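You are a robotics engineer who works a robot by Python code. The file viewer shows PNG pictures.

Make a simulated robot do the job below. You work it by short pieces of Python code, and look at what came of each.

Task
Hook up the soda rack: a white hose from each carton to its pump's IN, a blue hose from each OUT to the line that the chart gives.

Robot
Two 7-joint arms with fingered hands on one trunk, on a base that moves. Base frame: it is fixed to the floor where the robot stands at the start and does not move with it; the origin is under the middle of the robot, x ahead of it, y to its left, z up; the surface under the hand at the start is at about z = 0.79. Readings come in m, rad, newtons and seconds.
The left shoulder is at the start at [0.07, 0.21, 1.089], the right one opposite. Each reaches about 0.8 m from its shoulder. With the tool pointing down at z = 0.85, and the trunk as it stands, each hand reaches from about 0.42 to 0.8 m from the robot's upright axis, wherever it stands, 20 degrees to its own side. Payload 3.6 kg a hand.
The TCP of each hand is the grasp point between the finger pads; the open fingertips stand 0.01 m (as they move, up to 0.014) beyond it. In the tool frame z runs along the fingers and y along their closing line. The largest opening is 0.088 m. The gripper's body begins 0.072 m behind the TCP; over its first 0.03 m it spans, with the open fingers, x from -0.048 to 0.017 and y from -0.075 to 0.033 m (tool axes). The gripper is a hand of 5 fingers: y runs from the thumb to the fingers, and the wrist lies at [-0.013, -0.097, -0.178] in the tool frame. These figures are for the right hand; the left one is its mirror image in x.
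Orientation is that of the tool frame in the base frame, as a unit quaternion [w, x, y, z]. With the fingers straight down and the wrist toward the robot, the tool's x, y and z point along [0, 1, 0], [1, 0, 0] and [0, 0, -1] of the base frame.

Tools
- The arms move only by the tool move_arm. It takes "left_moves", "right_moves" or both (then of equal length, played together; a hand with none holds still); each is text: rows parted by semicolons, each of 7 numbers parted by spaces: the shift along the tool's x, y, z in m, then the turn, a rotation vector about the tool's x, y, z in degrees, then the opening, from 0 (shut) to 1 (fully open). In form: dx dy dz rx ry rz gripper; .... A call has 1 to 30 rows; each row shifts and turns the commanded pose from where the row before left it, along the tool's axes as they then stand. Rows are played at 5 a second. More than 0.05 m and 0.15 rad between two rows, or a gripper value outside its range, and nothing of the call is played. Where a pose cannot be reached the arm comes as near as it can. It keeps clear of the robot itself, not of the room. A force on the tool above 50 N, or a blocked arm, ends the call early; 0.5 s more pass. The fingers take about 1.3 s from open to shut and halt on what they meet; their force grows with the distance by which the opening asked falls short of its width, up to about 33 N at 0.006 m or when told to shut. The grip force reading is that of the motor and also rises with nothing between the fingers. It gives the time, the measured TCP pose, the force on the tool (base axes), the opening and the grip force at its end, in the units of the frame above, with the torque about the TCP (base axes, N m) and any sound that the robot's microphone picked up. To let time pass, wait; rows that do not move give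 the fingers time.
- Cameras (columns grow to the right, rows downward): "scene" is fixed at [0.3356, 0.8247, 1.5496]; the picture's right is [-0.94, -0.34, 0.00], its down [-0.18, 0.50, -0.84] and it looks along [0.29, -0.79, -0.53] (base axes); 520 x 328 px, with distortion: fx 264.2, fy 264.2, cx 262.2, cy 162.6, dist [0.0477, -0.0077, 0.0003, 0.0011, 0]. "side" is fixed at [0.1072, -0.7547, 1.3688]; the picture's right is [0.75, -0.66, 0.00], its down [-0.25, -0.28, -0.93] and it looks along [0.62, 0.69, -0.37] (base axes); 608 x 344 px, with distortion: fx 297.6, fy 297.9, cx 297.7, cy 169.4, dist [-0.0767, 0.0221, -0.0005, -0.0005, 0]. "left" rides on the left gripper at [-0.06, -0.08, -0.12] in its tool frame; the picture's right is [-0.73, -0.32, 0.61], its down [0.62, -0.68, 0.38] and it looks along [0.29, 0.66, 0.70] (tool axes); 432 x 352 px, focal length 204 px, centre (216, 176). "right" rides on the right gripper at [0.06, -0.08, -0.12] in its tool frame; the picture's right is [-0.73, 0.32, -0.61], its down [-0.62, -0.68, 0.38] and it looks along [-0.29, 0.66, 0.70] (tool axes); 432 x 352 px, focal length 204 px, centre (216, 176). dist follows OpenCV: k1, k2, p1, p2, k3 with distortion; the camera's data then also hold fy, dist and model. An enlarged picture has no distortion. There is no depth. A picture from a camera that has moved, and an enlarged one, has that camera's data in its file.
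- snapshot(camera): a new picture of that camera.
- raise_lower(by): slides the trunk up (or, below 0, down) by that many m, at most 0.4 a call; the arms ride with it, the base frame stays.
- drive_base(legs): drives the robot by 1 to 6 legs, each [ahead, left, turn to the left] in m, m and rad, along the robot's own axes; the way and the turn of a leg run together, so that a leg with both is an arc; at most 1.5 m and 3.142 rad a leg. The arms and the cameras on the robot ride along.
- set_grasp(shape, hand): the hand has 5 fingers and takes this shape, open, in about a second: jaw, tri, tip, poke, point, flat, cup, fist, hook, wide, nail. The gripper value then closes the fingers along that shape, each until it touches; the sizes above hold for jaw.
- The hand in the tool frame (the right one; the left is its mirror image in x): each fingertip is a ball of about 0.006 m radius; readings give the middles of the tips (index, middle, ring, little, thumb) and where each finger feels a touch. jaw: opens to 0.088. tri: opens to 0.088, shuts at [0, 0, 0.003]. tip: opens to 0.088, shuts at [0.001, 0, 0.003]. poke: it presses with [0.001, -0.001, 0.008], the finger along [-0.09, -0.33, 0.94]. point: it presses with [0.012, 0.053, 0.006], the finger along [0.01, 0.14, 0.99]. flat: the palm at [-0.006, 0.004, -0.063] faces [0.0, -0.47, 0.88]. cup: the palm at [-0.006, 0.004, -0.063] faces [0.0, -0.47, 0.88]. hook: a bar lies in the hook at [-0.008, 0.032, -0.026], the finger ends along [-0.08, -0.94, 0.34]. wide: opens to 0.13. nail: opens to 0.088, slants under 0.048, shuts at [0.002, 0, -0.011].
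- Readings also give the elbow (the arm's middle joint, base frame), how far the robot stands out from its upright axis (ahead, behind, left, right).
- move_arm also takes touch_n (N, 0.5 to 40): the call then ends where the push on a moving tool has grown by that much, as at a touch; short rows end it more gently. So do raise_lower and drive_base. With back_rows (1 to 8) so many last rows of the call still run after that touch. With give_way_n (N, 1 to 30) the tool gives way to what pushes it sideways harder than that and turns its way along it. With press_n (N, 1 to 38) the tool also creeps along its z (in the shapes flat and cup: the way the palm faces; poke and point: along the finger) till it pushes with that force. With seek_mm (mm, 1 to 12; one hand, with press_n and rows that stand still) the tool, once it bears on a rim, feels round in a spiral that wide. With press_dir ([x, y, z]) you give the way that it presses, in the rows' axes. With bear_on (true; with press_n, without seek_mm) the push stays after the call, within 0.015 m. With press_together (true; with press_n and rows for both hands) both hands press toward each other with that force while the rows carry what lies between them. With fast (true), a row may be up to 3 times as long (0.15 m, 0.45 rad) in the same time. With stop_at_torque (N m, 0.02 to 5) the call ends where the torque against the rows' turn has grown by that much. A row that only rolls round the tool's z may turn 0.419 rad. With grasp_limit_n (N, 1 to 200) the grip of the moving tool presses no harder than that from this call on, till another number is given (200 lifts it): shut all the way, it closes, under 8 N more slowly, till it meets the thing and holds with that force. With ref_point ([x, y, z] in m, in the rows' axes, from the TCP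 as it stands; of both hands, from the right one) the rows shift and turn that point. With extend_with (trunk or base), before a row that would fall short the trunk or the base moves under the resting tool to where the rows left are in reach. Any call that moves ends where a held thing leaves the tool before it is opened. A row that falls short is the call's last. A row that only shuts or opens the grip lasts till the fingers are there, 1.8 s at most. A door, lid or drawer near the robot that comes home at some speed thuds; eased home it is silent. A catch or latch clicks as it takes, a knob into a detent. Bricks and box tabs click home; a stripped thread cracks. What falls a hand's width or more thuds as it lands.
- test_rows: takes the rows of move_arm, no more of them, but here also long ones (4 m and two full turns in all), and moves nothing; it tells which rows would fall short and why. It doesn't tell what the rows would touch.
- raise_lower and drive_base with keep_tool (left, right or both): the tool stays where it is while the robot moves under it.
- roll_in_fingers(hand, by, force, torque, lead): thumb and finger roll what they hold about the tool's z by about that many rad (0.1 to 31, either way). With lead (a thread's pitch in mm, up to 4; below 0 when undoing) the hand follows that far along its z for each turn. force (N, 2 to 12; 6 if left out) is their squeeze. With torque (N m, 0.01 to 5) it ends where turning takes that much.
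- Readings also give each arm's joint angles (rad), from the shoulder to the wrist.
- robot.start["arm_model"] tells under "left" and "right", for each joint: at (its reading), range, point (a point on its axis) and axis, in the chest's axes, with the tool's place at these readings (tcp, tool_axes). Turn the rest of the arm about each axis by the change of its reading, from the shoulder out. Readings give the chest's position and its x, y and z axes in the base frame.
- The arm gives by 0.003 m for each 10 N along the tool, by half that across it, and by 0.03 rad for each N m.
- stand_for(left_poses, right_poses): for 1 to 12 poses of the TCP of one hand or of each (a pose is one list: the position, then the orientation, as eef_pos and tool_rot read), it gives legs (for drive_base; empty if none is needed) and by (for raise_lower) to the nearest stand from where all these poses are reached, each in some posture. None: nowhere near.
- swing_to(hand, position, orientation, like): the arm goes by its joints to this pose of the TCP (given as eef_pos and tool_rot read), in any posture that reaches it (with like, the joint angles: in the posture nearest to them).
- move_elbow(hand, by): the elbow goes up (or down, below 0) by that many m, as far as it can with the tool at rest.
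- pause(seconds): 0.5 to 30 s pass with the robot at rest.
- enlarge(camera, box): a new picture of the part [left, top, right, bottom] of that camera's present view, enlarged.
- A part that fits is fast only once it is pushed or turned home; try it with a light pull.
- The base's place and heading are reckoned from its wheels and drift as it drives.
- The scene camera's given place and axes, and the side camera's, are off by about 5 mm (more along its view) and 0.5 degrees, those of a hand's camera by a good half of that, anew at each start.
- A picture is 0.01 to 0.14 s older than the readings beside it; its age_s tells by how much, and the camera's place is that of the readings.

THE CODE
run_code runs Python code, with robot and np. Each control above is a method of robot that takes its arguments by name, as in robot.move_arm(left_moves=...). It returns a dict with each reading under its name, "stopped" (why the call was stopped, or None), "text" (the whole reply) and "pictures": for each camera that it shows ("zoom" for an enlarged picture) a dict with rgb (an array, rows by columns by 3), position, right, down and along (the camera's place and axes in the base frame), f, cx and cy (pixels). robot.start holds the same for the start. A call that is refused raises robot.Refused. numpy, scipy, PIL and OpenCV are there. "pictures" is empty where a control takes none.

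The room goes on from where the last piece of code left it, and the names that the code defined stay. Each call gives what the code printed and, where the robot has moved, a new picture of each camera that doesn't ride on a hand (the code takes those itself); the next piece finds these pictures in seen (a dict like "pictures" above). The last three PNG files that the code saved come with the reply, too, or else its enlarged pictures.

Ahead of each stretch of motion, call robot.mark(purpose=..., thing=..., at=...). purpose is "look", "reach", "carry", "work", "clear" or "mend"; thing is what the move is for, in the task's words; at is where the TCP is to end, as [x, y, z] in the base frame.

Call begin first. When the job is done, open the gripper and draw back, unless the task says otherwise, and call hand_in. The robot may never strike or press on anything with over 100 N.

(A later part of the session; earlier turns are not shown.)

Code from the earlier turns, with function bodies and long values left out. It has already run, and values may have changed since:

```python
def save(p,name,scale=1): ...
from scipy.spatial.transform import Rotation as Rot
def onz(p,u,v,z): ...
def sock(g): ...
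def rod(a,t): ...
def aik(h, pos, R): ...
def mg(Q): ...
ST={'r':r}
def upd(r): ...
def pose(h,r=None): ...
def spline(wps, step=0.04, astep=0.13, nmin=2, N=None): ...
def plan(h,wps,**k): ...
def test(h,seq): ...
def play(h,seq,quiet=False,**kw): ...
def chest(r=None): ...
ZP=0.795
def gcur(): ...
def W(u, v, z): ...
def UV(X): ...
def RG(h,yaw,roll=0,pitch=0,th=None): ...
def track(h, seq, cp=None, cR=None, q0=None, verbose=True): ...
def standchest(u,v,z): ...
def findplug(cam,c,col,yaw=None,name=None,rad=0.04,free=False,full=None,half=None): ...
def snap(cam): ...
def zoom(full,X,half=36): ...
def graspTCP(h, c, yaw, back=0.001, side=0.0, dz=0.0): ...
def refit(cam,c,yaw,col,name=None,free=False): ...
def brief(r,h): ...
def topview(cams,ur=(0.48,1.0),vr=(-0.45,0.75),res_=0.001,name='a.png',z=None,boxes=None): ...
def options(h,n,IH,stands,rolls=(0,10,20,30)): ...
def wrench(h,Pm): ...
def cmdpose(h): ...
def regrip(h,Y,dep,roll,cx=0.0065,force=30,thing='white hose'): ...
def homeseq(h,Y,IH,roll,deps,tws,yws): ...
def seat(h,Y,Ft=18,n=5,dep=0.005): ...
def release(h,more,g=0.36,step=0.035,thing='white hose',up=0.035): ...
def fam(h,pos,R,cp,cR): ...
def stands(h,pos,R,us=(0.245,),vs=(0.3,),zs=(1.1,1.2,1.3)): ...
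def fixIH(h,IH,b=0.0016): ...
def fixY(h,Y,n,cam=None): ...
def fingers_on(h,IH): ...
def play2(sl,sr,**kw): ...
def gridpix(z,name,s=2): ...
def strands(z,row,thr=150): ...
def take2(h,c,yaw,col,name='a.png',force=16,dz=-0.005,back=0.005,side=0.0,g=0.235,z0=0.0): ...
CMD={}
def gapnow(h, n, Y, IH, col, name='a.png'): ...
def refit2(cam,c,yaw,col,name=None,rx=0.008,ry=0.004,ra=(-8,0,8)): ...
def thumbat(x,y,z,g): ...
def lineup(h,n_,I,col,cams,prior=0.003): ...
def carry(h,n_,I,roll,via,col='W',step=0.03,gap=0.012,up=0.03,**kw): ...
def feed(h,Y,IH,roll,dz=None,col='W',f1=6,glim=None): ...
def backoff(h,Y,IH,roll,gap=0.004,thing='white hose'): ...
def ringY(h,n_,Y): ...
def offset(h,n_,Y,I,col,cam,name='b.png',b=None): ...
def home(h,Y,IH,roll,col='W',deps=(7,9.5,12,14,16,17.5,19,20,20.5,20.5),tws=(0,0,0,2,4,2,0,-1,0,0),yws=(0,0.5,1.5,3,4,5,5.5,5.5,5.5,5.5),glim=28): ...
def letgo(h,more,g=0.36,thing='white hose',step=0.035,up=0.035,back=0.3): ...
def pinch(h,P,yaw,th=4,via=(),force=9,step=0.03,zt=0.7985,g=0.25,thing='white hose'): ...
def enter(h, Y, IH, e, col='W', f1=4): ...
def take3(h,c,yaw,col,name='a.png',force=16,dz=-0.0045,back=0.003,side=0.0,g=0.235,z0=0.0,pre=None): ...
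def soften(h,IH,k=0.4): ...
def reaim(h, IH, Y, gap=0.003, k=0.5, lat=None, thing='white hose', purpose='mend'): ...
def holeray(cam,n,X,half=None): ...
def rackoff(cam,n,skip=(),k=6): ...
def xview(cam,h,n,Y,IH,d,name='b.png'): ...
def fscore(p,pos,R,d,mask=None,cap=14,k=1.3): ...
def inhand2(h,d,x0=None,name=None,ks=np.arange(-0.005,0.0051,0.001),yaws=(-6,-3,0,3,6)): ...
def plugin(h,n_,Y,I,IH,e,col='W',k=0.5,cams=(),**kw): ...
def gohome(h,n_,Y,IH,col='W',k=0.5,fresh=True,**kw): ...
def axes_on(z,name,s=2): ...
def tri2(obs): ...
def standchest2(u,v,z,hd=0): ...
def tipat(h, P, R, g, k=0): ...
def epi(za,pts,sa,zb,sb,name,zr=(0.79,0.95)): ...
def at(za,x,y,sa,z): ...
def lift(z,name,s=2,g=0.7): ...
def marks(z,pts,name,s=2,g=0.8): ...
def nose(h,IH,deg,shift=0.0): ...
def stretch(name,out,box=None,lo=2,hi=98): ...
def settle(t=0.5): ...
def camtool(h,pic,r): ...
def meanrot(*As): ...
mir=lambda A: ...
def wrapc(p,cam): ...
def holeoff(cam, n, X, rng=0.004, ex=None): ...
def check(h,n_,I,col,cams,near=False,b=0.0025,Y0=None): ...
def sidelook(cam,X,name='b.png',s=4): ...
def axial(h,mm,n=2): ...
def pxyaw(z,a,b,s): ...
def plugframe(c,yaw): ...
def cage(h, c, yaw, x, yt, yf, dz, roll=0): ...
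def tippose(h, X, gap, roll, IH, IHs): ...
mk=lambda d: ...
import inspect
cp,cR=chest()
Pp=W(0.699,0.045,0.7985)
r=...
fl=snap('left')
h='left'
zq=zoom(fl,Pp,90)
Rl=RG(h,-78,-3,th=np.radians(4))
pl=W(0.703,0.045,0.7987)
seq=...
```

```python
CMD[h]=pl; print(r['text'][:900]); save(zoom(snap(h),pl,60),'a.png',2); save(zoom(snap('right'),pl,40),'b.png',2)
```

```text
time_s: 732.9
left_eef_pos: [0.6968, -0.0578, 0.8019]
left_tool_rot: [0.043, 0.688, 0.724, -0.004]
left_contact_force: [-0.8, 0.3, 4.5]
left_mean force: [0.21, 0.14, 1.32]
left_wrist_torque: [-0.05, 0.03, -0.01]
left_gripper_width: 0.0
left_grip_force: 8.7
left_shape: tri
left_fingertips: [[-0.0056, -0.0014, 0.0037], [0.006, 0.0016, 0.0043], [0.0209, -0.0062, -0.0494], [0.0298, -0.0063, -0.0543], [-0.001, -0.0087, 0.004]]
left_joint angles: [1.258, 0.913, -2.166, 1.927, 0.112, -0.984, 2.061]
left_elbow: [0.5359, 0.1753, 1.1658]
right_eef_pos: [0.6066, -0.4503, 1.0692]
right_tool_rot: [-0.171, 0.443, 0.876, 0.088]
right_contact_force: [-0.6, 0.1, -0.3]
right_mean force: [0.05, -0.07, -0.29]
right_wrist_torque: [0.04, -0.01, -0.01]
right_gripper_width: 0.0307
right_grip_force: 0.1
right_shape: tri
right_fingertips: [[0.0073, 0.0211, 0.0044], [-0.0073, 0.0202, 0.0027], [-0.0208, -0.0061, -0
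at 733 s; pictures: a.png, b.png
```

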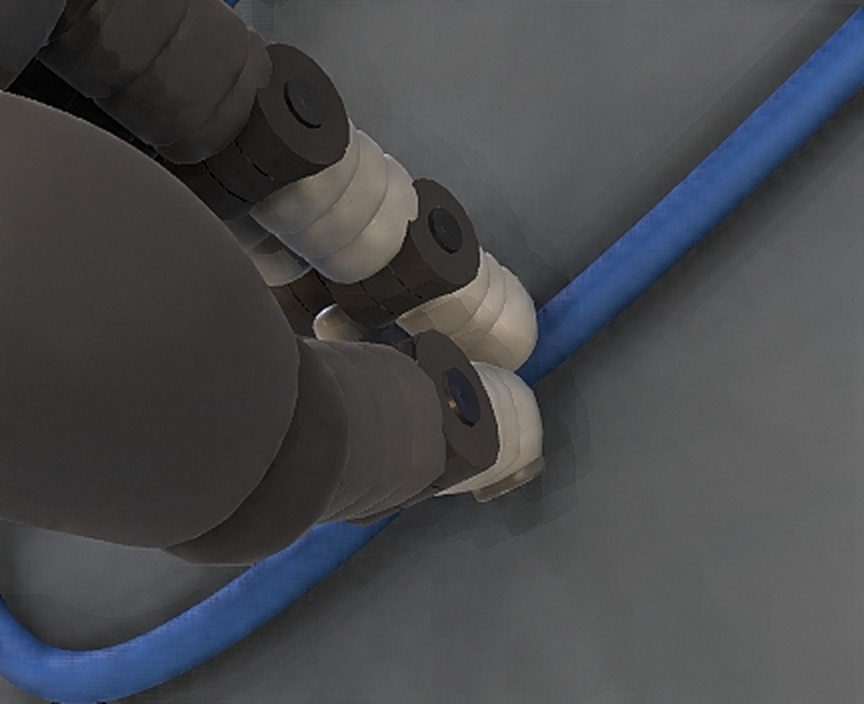

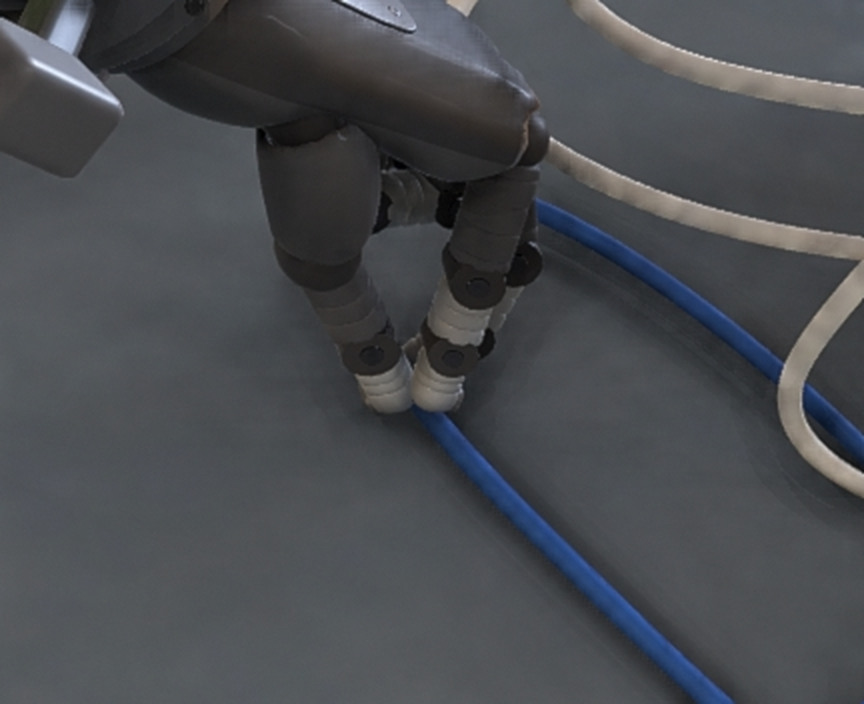

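```python
p,R=pose(h); pl=W(0.7015,0.045,0.7972); Rl=RG(h,-78,-2,th=np.radians(2))
seq=[(p,R,0),(p,R,0.17),(pl,Rl,0.17),(pl,Rl,0.17),(pl,Rl,0.0),(pl,Rl,0.0),(pl,Rl,0.0)]
robot.mark(purpose='mend',thing='blue hose',at=pl.round(3).tolist()); r=play(h,seq,grasp_limit_n=5); print(r.get(h+'_touch'),r[h+'_fingertips']); CMD[h]=pl
save(zoom(snap(h),pl,50),'a.png',2); save(zoom(snap('right'),pl,36),'b.png',2)
```

```text
l t737.0 at [0.6987 0.0422 0.8009] F [-3.9 -0.5 14.9] w 0.0 gf 5.4 q [ 1.27  0.89 -2.17  1.92  0.18 -1.01  2.02] chest z 1.248 
    {'left_touch': [None, None, None, None, [-2, -15, 11]]}
   off aim [-3.2 -2.3  3.7] [-0.02  0.28  0.37]
[None, None, None, None, [-0.0016, -0.0153, 0.0107]] [[-0.0082, 0.0009, 0.0032], [0.0075, 0.0004, 0.0044], [0.0209, -0.0062, -0.0494], [0.0302, -0.0075, -0.0549], [0.0011, -0.0113, 0.0039]]
at 737 s; pictures: scene, side, a.png, b.png
```

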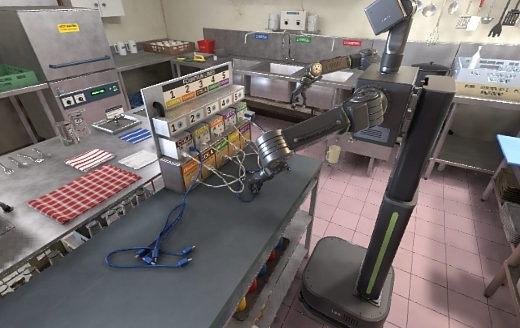

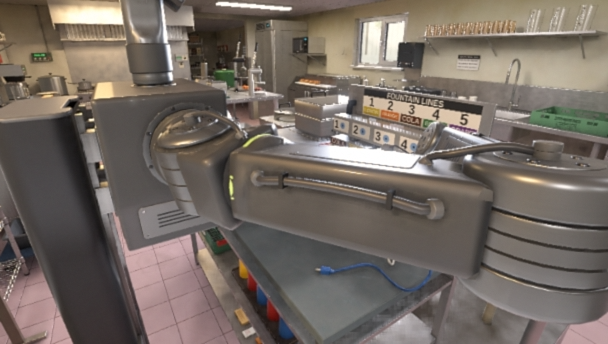

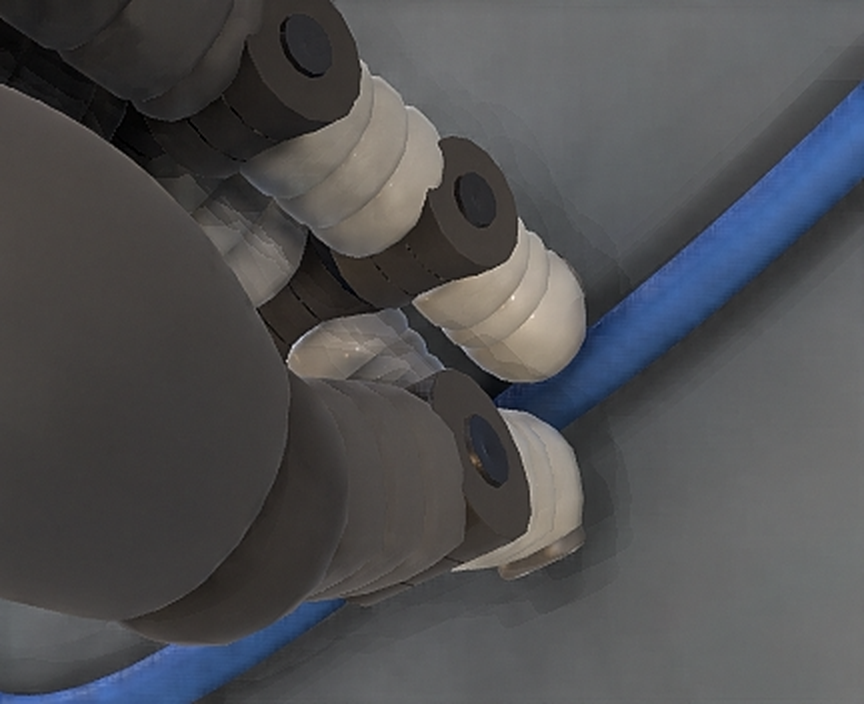

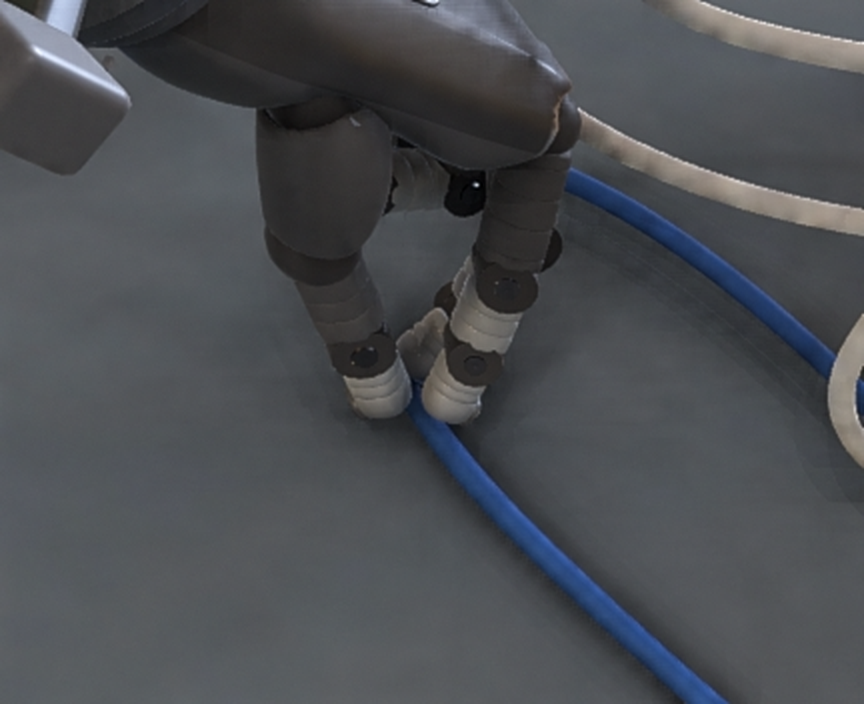

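```python
p,R=pose(h); R2=RG(h,-84,-2,th=np.radians(2))
robot.mark(purpose='carry',thing='blue hose',at=W(0.60,0.34,0.803).round(3).tolist())
seq=[(pl,R,0)]+spline([(p+[0,0,0.0005],R,0),(W(0.69,0.06,0.8025),R,0),(W(0.665,0.115,0.803),R2,0)],step=0.014)
r=play(h,seq); print(r.get(h+'_touch'),r[h+'_fingertips']); save(snap(h),'a.png',2); save(zoom(snap('right'),W(0.72,0.05,0.8),75),'b.png',2)
```

```text
l t739.3 at [0.6648 0.116  0.8021] F [ 0.3 -0.3  0. ] w 0.0 gf 4.9 q [ 1.24  1.17 -2.18  1.98 -0.   -0.79  1.9 ] chest z 1.246 
   off aim [-0.1  1.  -0.9] [ 0.35 -0.09 -0.11]
None [[-0.0082, 0.0009, 0.0032], [0.0081, 0.0027, 0.0041], [0.0205, -0.0039, -0.0548], [0.0309, -0.005, -0.0571], [0.0011, -0.0113, 0.0039]]
at 739 s; pictures: scene, side, a.png, b.png
```

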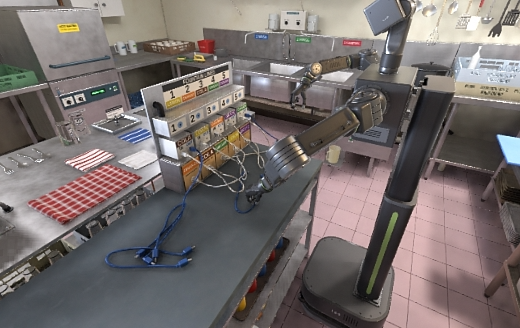

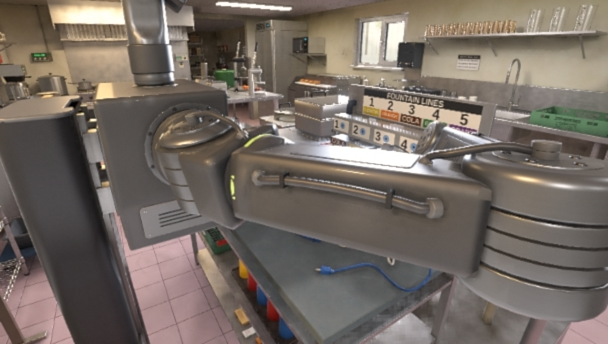

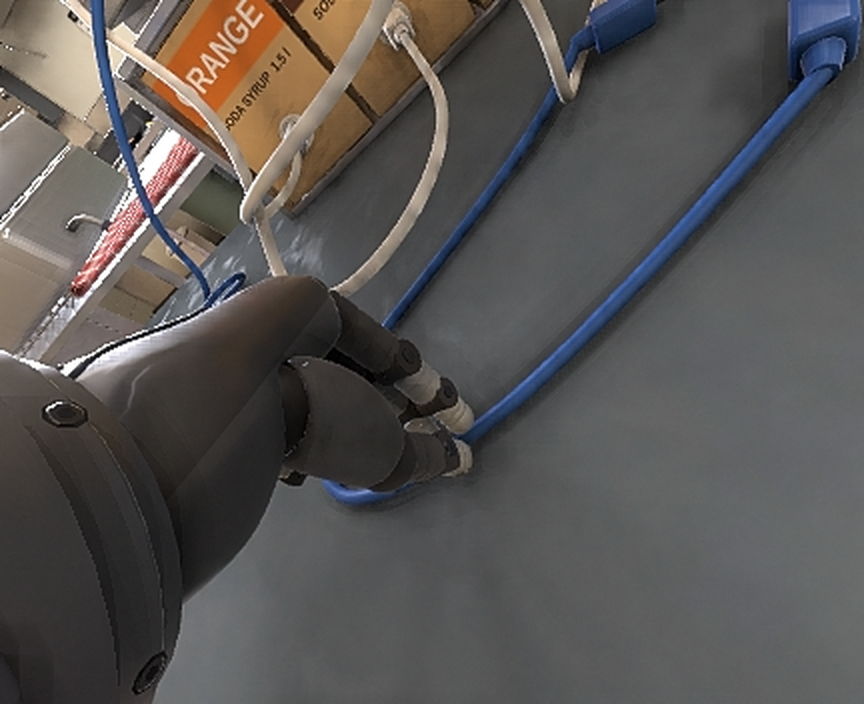

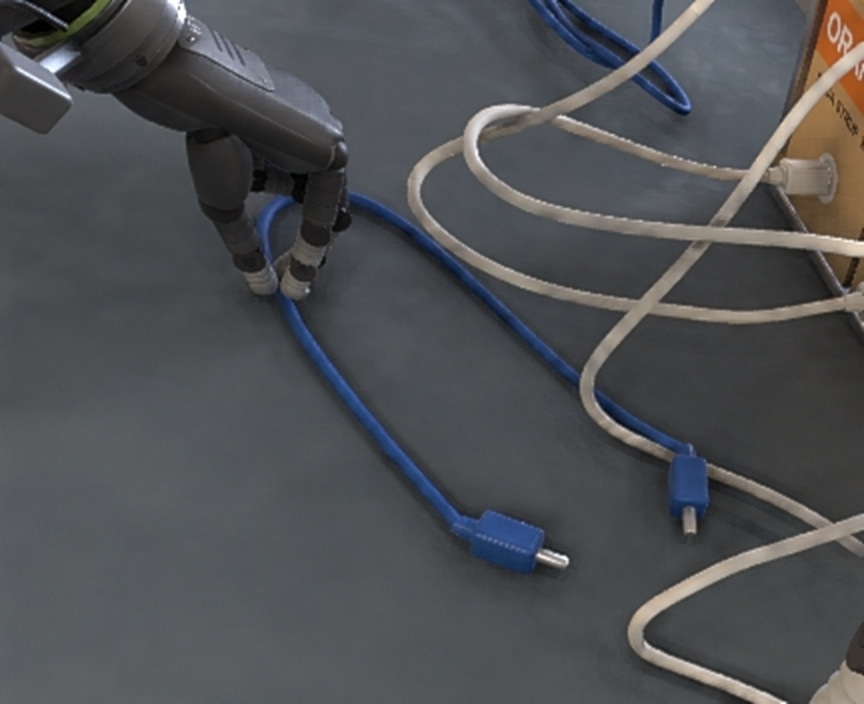

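```python
p,R=pose(h); R2=RG(h,-92,-2,th=np.radians(2))
seq=spline([(p,R,0),(W(0.625,0.22,0.8035),R2,0),(W(0.605,0.335,0.803),R2,0)],step=0.02); track(h,seq); print(test(h,seq)[:60])
r=play(h,seq); print(r.get(h+'_touch'),r[h+'_fingertips']); save(snap(h),'b.png',2); save(zoom(snap('right'),W(0.70,0.15,0.8),75),'c.png',2); topview(['scene'],ur=(0.48,1.0),vr=(-0.3,0.7),name='a.png')
```

```text
margins [53, 54, 55, 57, 60, 63, 67, 71, 69, 58, 51, 49, 49] max step 0.39 end [-0.65  1.5  -0.24  1.55  0.11  0.05  1.39]
every row is in reach
left fingertips at the last pose, as n
l t743.8 at [0.6046 0.3355 0.8022] F [ 0.8 -1.   2.7] w 0.0 gf 4.5 q [-0.76  1.44 -0.09  1.55 -0.73  0.07  2.18] chest z 1.248 
   off aim [-0.4  0.5 -0.8] [-0.1  -0.13  0.01]
None [[-0.0082, 0.0009, 0.0032], [0.0081, 0.0027, 0.0041], [0.0205, -0.0039, -0.0548], [0.0309, -0.005, -0.0571], [0.0011, -0.0113, 0.0039]]
at 744 s; pictures: scene, side, b.png, c.png, a.png
```

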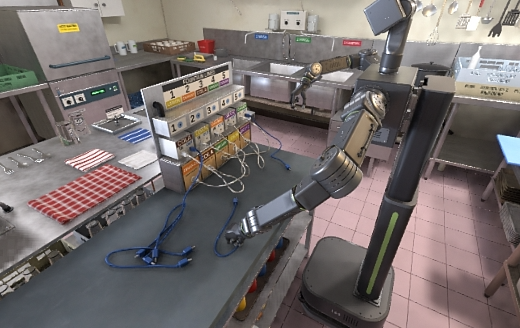

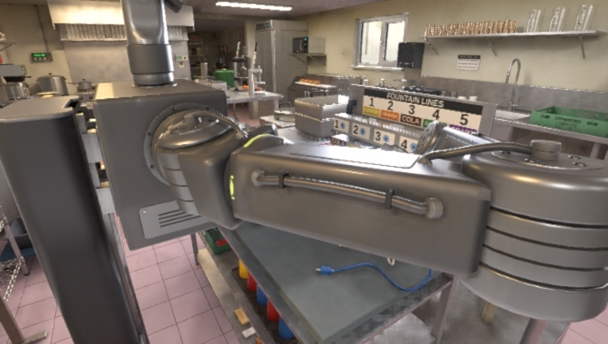

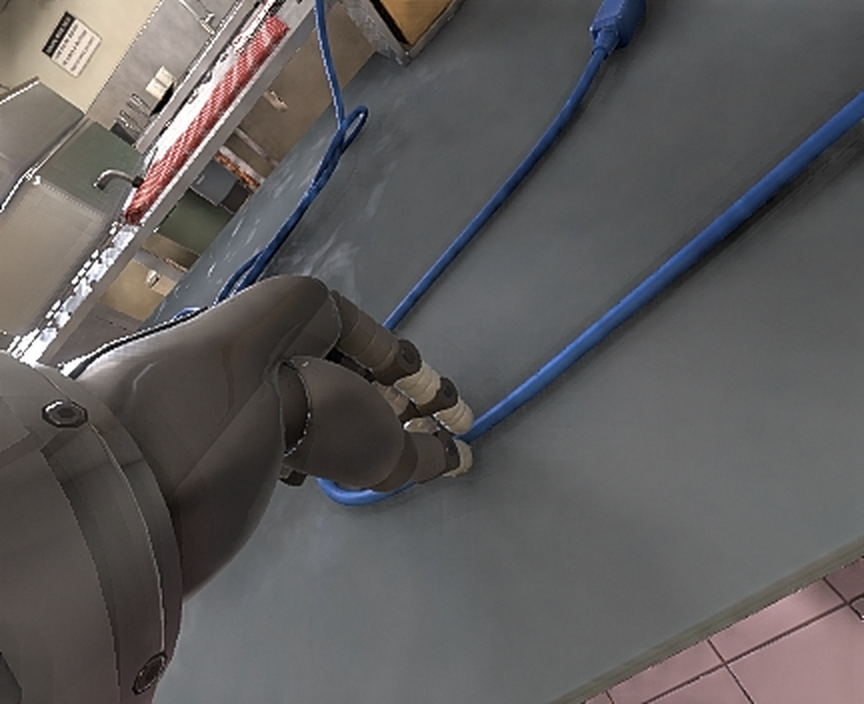

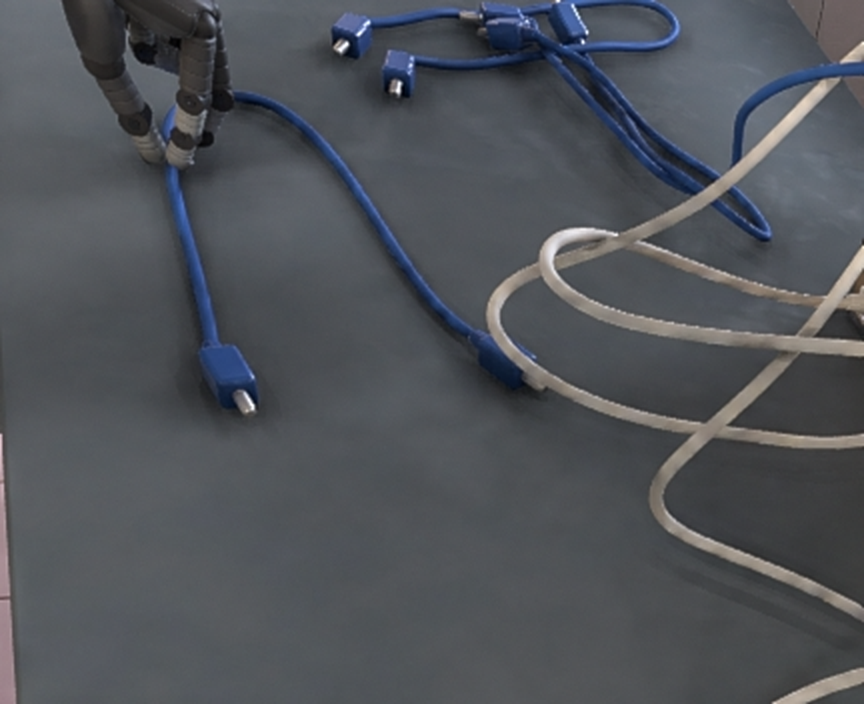

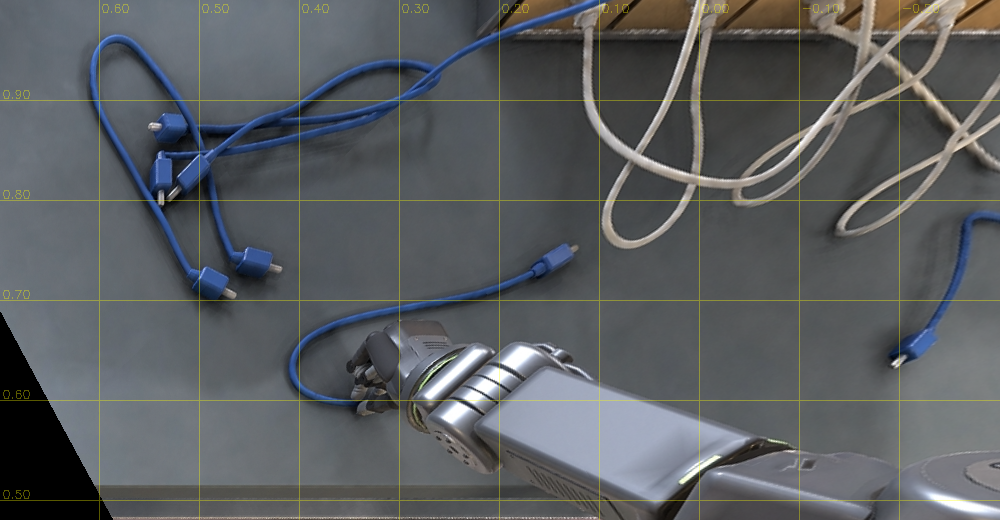

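```python
p,R=pose(h); pe=W(0.595,0.415,0.8025)
seq=spline([(p,R,0),(pe,R,0)],step=0.02)+[(pe,R,0.25),(pe+[0,0,0.008],R,0.28),(pe+[0,0,0.02],R,0.3)]; track(h,seq); print(test(h,seq)[:60])
robot.mark(purpose='carry',thing='blue hose',at=pe.round(3).tolist())
r=play(h,seq); save(snap(h),'b.png',2); topview(['scene'],ur=(0.48,1.0),vr=(-0.3,0.7),name='a.png')
c,yaw=findplug('right',W(0.715,0.225,ZP),'B',name='c.png'); c2,yaw2=findplug('right',W(0.61,0.245,ZP),'B'); c,yaw=findplug('scene',c,'B',yaw=yaw)
```

```text
margins [44, 45, 48, 53, 55, 53, 53, 55, 45] max step 0.11 end [-0.7   1.3   0.11  1.26 -0.8   0.43  2.07]
every row is in reach
left fingertips at the last pose, as n
l t747.4 at [0.5961 0.4147 0.8214] F [0.3 0.5 0. ] w 0.0278 gf 0.0 q [-0.78  1.34  0.12  1.28 -0.69  0.39  2.  ] chest z 1.247 
   off aim [ 1.  -0.5 -1.1] [0. 0. 0.]
plug B right [0.7042 0.218  0.7987] yaw -69.3 moved [-11.8  -5.3   0. ] score 46 
plug B right [0.5941 0.2148 0.7987] yaw -84.2 moved [-20.4 -27.4   0. ] score 60 
plug B scene [0.7039 0.2223 0.7987] yaw -68.4 moved [0.3 4.3 0. ] score 52
at 747 s; pictures: scene, side, b.png, a.png, c.png
```

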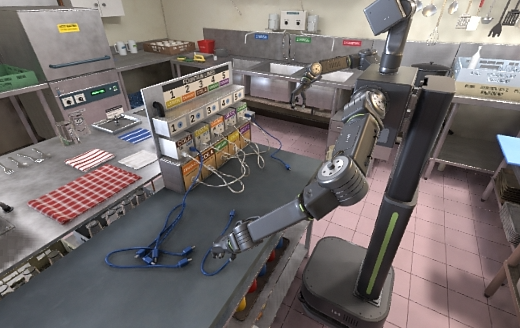

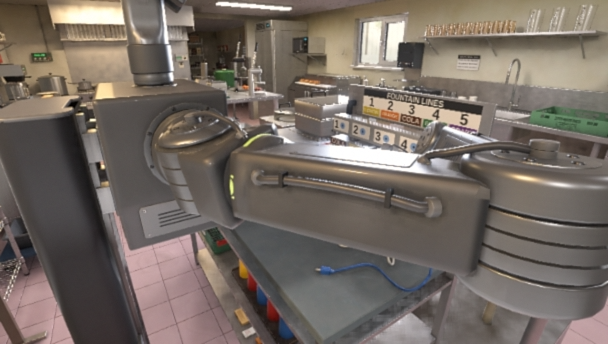

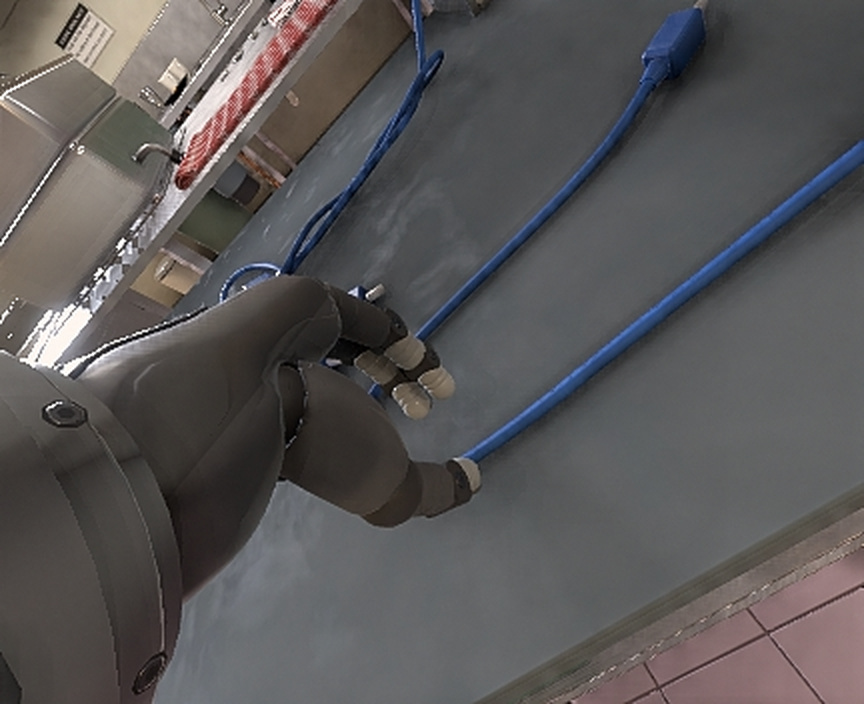

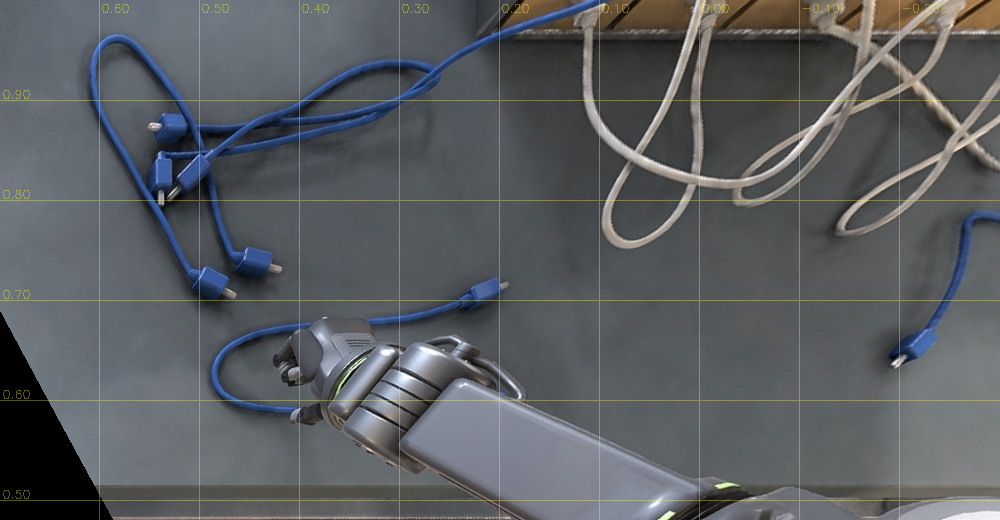

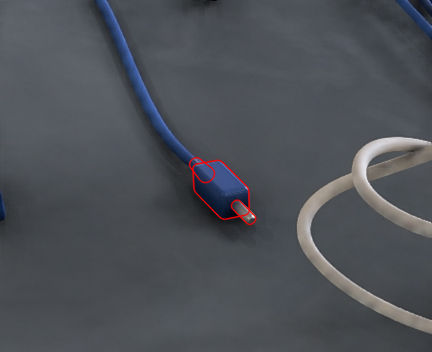

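```python
print([ (j['range']) for j in robot.start['arm_model']['left']['joints']] if 'joints' in robot.start['arm_model']['left'] else robot.start['arm_model']['left'])
pg,Rg=graspTCP(h,c,yaw,back=0.004)
seq=plan(h,[(W(0.62,0.33,0.86),RG(h,-85,0,th=np.radians(10)),0.35),(pg+[0,0,0.025],Rg,0.35)],step=0.03); P=track(h,seq); print(P.round(2))
cp,cR=chest(); Q,E=aik(h,cR.T@(pg-cp),cR.T@Rg); m=mg(Q); k=m>0.15; print(np.c_[Q[k],m[k]].round(2)[::3])
```

```text
{'at': [-0.19094, 2.5316, 0.82275, 1.66801, 2.14693, -1.29067, 0.74892], 'range': [[-1.15192, 2.96706], [-0.40143, 2.56563], [-2.56563, 2.56563], [0.03491, 2.51327], [-2.86234, 2.86234], [-1.41372, 1.41372], [-3.00197, 3.00197]], 'point': [[0.0679, 0.1428, 0.0002], [0.0679, 0.2107, 0.0002], [0.0821, 0.2634, 0.0743], [0.1369, 0.369, 0.2554], [0.2114, 0.323, 0.2986], [0.3557, 0.1936, 0.3393], [0.3889, 0.1936, 0.2955]], 'axis': [[0.0, -1.0, 0.0004], [0.9822, -0.0001, -0.1879], [-0.154, -0.5732, -0.8048], [0.6467, 0.5574, -0.5207], [-0.7285, 0.6535, -0.2053], [-0.5417, -0.7331, -0.4113], [-0.6043, -0.0005, 0.7967]], 'slides': [False, False, False, False, False, False, False], 'tcp': [0.4531, 0.1811, 0.1618], 'tool_axes': [[-0.0011, 1.0, -0.0002], [1.0, 0.0011, 0.0031], [0.0031, -0.0002, -1.0]]}
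margins [39, 44, 27, 20, 16, 12, 8, 7, 7, 8] max step 0.39 end [ 0.09  0.12  0.75  1.64 -2.5   1.3   2.92]
[[-0.76  1.25  0.25  1.34 -1.05  0.46  2.28]
 [-0.7   1.11  0.4   1.43 -1.44  0.61  2.56]
 [-0.56  0.92  0.51  1.54 -1.75  0.84  2.72]
 [-0.39  0.72  0.6   1.62 -1.98  1.07  2.79]
 [-0.26  0.56  0.65  1.68 -2.13  1.22  2.83]
 [-0.16  0.45  0.67  1.7  -2.24  1.29  2.88]
 [-0.07  0.33  0.69  1.71 -2.34  1.33  2.9 ]
 [ 0.01  0.23  0.72  1.69 -2.43  1.34  2.91]
 [ 0.05  0.17  0.73  1.66 -2.47  1.31  2.93]
 [ 0.09  0.12  0.75  1.64 -2.5   1.3   2.92]]
[[ 0.81  1.34 -1.67  1.56 -0.46 -0.13  2.64  0.36]
 [ 0.25  1.3  -0.97  1.56  0.58 -0.14  1.44  0.76]
 [-0.06  1.19 -0.53  1.56  0.98 -0.25  0.88  0.76]
 [-0.19  1.06 -0.26  1.56  1.08 -0.38  0.63  0.76]
 [-0.23  0.92 -0.07  1.56  1.08 -0.51  0.47  0.76]
 [-0.23  0.77  0.08  1.56  1.05 -0.64  0.33  0.76]
 [-0.2   0.63  0.22  1.56  0.99 -0.77  0.21  0.64]
 [-0.15  0.49  0.34  1.56  0.93 -0.9   0.1   0.52]
 [-0.09  0.36  0.47  1.56  0.85 -1.01 -0.02  0.4 ]
 [-0.01  0.24  0.6   1.56  0.76 -1.12 -0.14  0.29]
 [ 0.08  0.12  0.74  1.56  0.66 -1.22 -0.26  0.19]
 [ 1.18  1.3  -2.13  1.56  2.28  0.19 -0.    0.44]
 [ 0.25  1.3  -0.97  1.56 -2.56  0.14 -1.7   0.3 ]
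 [-0.06  1.19 -0.53  1.56 -2.16  0.25 -2.26  0.7 ]
 [-0.19  1.06 -0.26  1.56 -2.06  0.38 -2.51  0.49]
 [-0.23  0.92 -0.07  1.56 -2.06  0.51 -2.67  0.33]
 [-0.23  0.77  0.08  1.56 -2.09  0.64 -2.81  0.19]]
at 747 s; pictures: none, as the robot has not moved
```

```python
AM=robot.start['arm_model']
def fkq(h,q):
    a=AM[h]; p=np.array(a['tcp'],float); R=np.array(a['tool_axes'],float).T
    for j in range(6,-1,-1):
        T=rod(np.array(a['axis'][j])/np.linalg.norm(a['axis'][j]),q[j]-a['at'][j]); o=np.array(a['point'][j]); p=o+T@(p-o); R=T@R
    cp,cR=chest(); return cp+cR@p,cR@R
q0=np.array(ST['r'][h+'_joint angles']); print(UV(fkq(h,q0)[0]).round(3),UV(pose(h)[0]).round(3))
ph=pg+[0,0,0.045]; Q,E=aik(h,cR.T@(ph-cp),cR.T@Rg); m=mg(Q); k=(m>0.3)&(Q[:,0]>0.2)&(Q[:,5]<0); print(np.c_[Q[k],m[k],[UV(cp+cR@e) for e in E[k]]].round(2))
```

```text
[0.594 0.414 0.822] [0.596 0.415 0.821]
[[ 1.34  1.42 -2.16  1.7  -0.17 -0.15  2.41  0.41  0.38  0.32  1.21]
 [ 1.    1.44 -1.78  1.7   0.15 -0.15  2.04  0.79  0.37  0.32  1.2 ]
 [ 0.61  1.44 -1.34  1.7   0.44 -0.16  1.71  0.82  0.36  0.32  1.19]
 [ 0.28  1.42 -0.97  1.7   0.65 -0.19  1.44  0.82  0.35  0.32  1.18]]
at 747 s; pictures: none, as the robot has not moved
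```

```python
qt=Q[k][1]
print([UV(fkq(h,q0+(qt-q0)*t)[0]).round(3).tolist() for t in np.linspace(0,1,9)])
def swing(h,pos,R,like):
    q=Rot.from_matrix(R).as_quat(); r=upd(robot.swing_to(hand=h,position=[float(x) for x in pos],orientation=[float(q[3]),float(q[0]),float(q[1]),float(q[2])],like=[float(x) for x in like])); brief(r,h); return r
zs_=[fkq(h,q0+(qt-q0)*t)[0][2] for t in np.linspace(0,1,21)]; print(min(zs_))
```

```text
[[0.594, 0.414, 0.822], [0.626, 0.373, 0.819], [0.654, 0.336, 0.82], [0.676, 0.304, 0.825], [0.692, 0.277, 0.831], [0.702, 0.257, 0.837], [0.707, 0.242, 0.842], [0.707, 0.233, 0.846], [0.702, 0.227, 0.849]]
0.8186049874423997
at 747 s; pictures: none, as the robot has not moved
```

```python
robot.mark(purpose='reach',thing='blue hose',at=pg.round(3).tolist())
p,R=pose(h); play(h,[(p,R,0.3),(p+[0.003,-0.004,0.018],R,0.35)],quiet=True)
swing(h,pg+[0,0,0.035],Rg,qt); c,yaw=refit(h,c,yaw,'B','a.png'); save(snap(h),'b.png',2)
```

```text
l t751.3 at [0.7016 0.228  0.8389] F [-0.2  0.1  0. ] w 0.0309 gf 0.0 q [ 0.86  1.43 -1.64  1.68  0.08 -0.14  2.1 ] chest z 1.246 
refit [0.7047 0.2217 0.7987] yaw -69.2 moved [ 0.8 -0.8  0. ] score 49
Traceback (most recent call last):
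  File "code306", line 3, in <module>
    swing(h,pg+[0,0,0.035],Rg,qt); c,yaw=refit(h,c,yaw,'B','a.png'); save(snap(h),'b.png',2)
                                   ^^^^^
ValueError: too many values to unpack (expected 2)
at 751 s; pictures: scene, side, a.png
```

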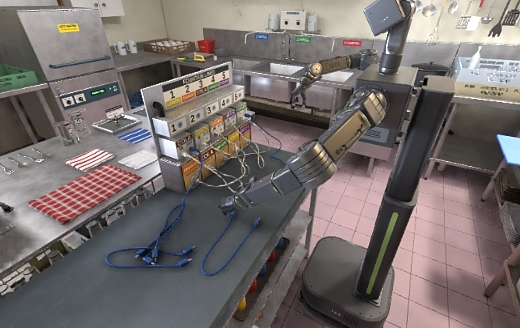

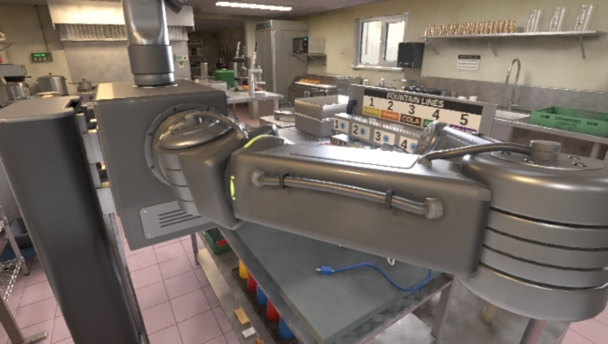

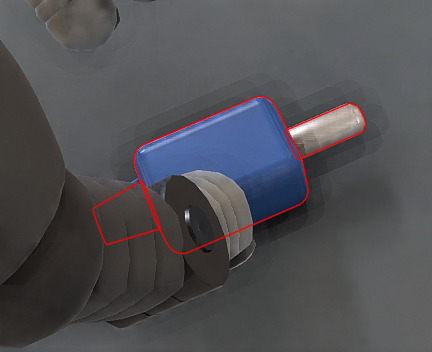

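```python
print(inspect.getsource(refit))
res=refit(h,c,yaw,'B','a.png'); c,yaw=res[0],res[1]
I=take3(h,c,yaw,'B',back=0.004); print(UV(pose(h)[0]))
options(h,'O2',fixIH(h,I,0.0015),[(0.246,v,1.25) for v in(-0.185,-0.24,-0.28,-0.31)],rolls=(-5,0,5,10))
```

```text
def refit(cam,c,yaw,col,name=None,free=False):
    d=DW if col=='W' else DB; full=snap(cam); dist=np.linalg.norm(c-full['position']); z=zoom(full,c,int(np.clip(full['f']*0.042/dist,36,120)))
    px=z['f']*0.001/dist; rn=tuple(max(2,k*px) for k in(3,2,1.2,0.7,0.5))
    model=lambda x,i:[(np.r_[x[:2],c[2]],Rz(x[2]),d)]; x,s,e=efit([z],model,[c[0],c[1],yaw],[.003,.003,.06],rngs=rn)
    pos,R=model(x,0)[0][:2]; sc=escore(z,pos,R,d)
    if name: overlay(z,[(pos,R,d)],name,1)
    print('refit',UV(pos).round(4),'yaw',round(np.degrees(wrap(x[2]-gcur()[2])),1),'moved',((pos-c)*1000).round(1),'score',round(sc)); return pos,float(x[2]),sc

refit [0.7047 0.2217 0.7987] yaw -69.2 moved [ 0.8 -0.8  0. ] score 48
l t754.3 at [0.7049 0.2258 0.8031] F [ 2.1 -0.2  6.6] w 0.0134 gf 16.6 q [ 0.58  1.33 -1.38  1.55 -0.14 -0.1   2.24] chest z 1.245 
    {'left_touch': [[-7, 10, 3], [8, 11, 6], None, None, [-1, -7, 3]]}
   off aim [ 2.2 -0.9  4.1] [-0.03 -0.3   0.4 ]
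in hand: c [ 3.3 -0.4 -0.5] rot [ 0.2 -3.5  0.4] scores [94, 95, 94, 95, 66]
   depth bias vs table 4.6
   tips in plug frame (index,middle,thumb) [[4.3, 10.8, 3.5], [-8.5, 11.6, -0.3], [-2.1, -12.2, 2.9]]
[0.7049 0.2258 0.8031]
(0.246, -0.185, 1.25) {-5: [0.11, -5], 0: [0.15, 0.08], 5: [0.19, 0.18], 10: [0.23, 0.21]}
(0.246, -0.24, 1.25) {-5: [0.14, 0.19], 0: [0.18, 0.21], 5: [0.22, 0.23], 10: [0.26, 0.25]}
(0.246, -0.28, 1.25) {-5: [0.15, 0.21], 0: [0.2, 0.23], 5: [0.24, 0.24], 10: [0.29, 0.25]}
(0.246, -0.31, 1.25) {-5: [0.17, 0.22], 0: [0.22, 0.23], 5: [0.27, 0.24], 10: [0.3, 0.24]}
at 754 s; pictures: scene, side, a.png
```

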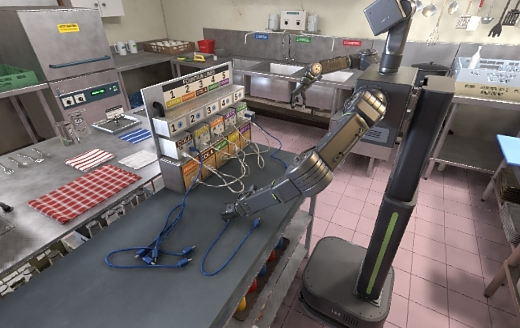

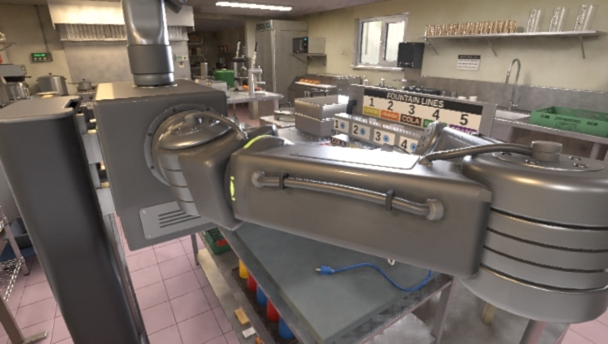

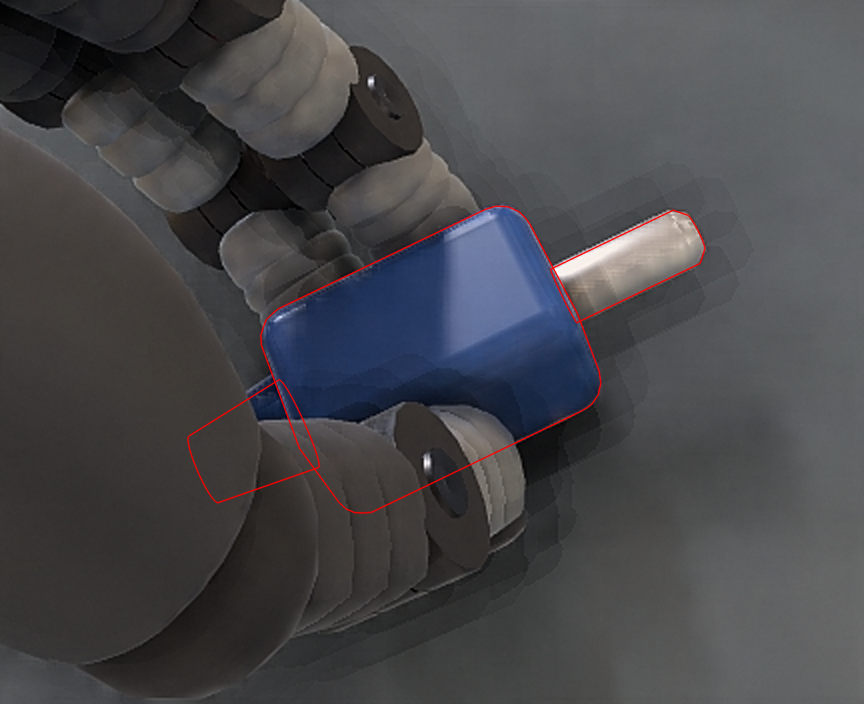

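```python
n_='O2'
via=[(W(0.70,0.17,0.91),RG(h,-58,2),0),(W(0.74,0.07,1.0),RG(h,-30,5),0),(W(0.84,0.022,1.005),RG(h,-6,6),0)]
r=carry(h,n_,I,6,via,col='B',gap=0.008,step=0.028)
if r: I,IH,Y,e=check(h,n_,I,'B',('right',))
```

```text
margins [75, 77, 81, 72, 59, 48, 40, 33, 27, 25, 19, 13, 9, 4, 5, 8, 13, 17, 18, 19] max step 0.34 end [ 1.72  0.2  -2.31  0.96  1.44 -1.22  2.59]
l t759.7 at [0.9429 0.0123 0.9824] F [ 0.3 -1.3  0.2] w 0.013 gf 11.3 q [ 1.66  0.25 -2.15  0.97  1.3  -1.3   2.57] chest z 1.243 
    {'left_touch': [[-8, 8, 3], [8, 10, 3], None, None, [0, -8, 2]]}
   off aim [ 0.8 -1.9 -3.2] [ 0.33  0.48 -0.3 ]
in hand: c [ 4.1 -1.4 -0.5] rot [-3.4 -7.   4.1] scores [89, 67, 83, 84, 90]
   own hole [ 2.1 -0.9 -0. ] 0.201
   rack right ['O2', 'O3', 'L3'] [-2.4 -1.1 -1.8] res 0.6
xview right shift 3.0 nose down -6.2 tip sd 0.5 score 47 median 28
   tips in plug frame (index,middle,thumb) [[3.9, 12.4, 2.3], [-8.9, 12.8, 0.4], [-3.2, -11.9, 1.4]]
tip-socket [-8.5 -0.6 -0.6] axis deg [1.3 8. ]
at 762 s; pictures: scene, side, a.png, b.png, c.png
```

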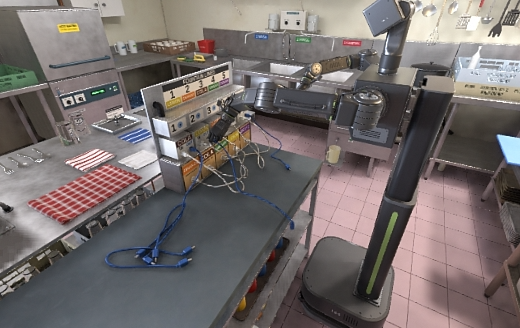

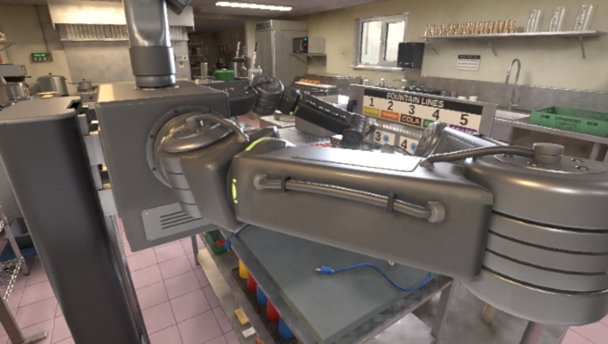

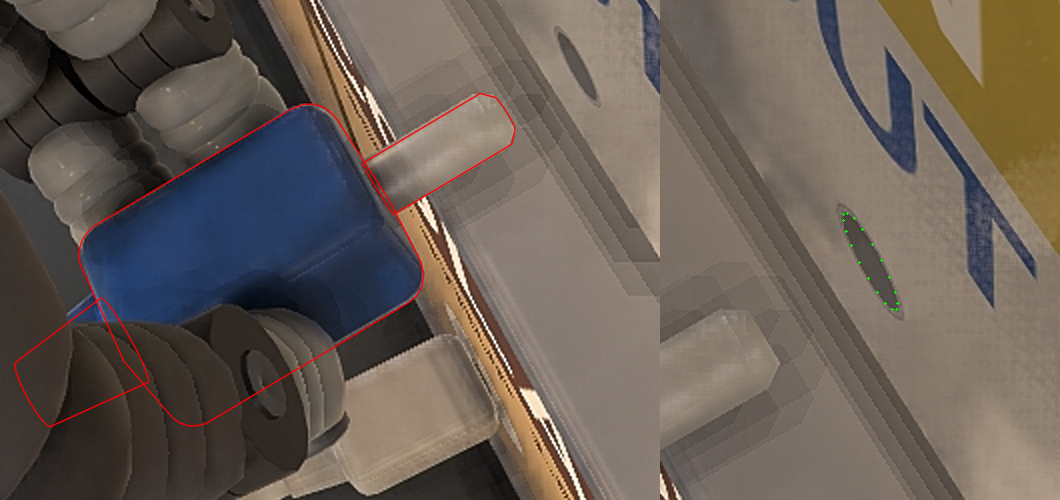

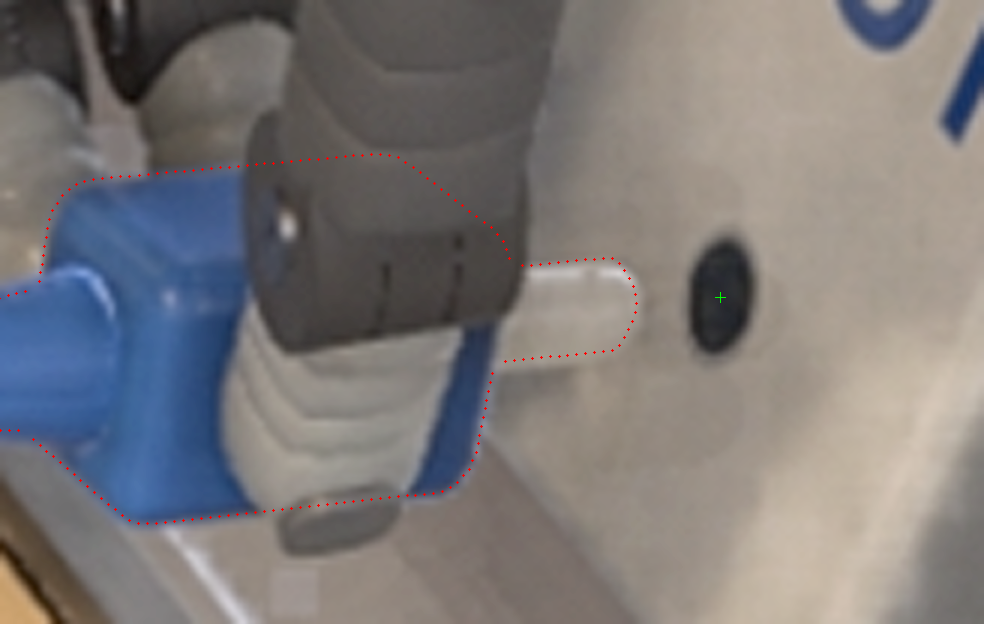

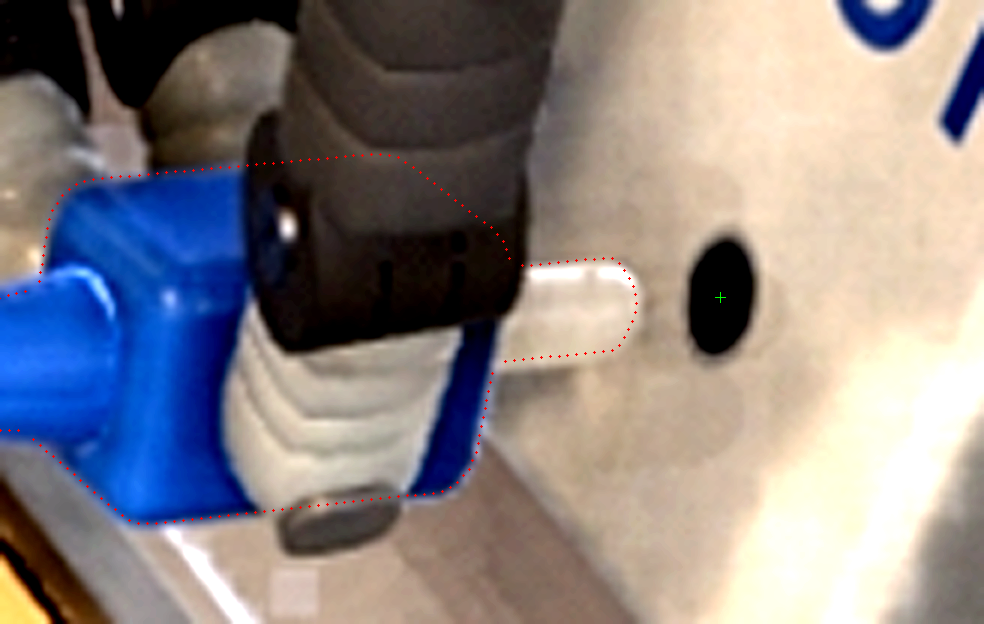

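```python
ok=plugin(h,n_,Y,I,IH,e,'B',k=0.5,glim=26); sidelook('right',Y,'b.png'); topview(['scene'],ur=(0.42,1.0),vr=(-0.4,0.7),name='c.png')
```

```text
tip-socket [ 4.  -0.3  1.3] axis deg [1.2 7.9]
   F [-1.1  1.1 -0.1] T [-0.02 -0.02  0.04] gf 15.3 heard None stopped in row 6 (left hand): the force on the too
in hand: c [ 3.3 -0.7 -1.5] rot [  2.1 -14.3  -0.2] scores [70, 59, 54, 61, 73]
tip-socket [ 3.  -0.3  1.4] axis deg [-0.1 10.1]
NOT IN
at 764 s; pictures: scene, side, a.png, b.png, c.png
```

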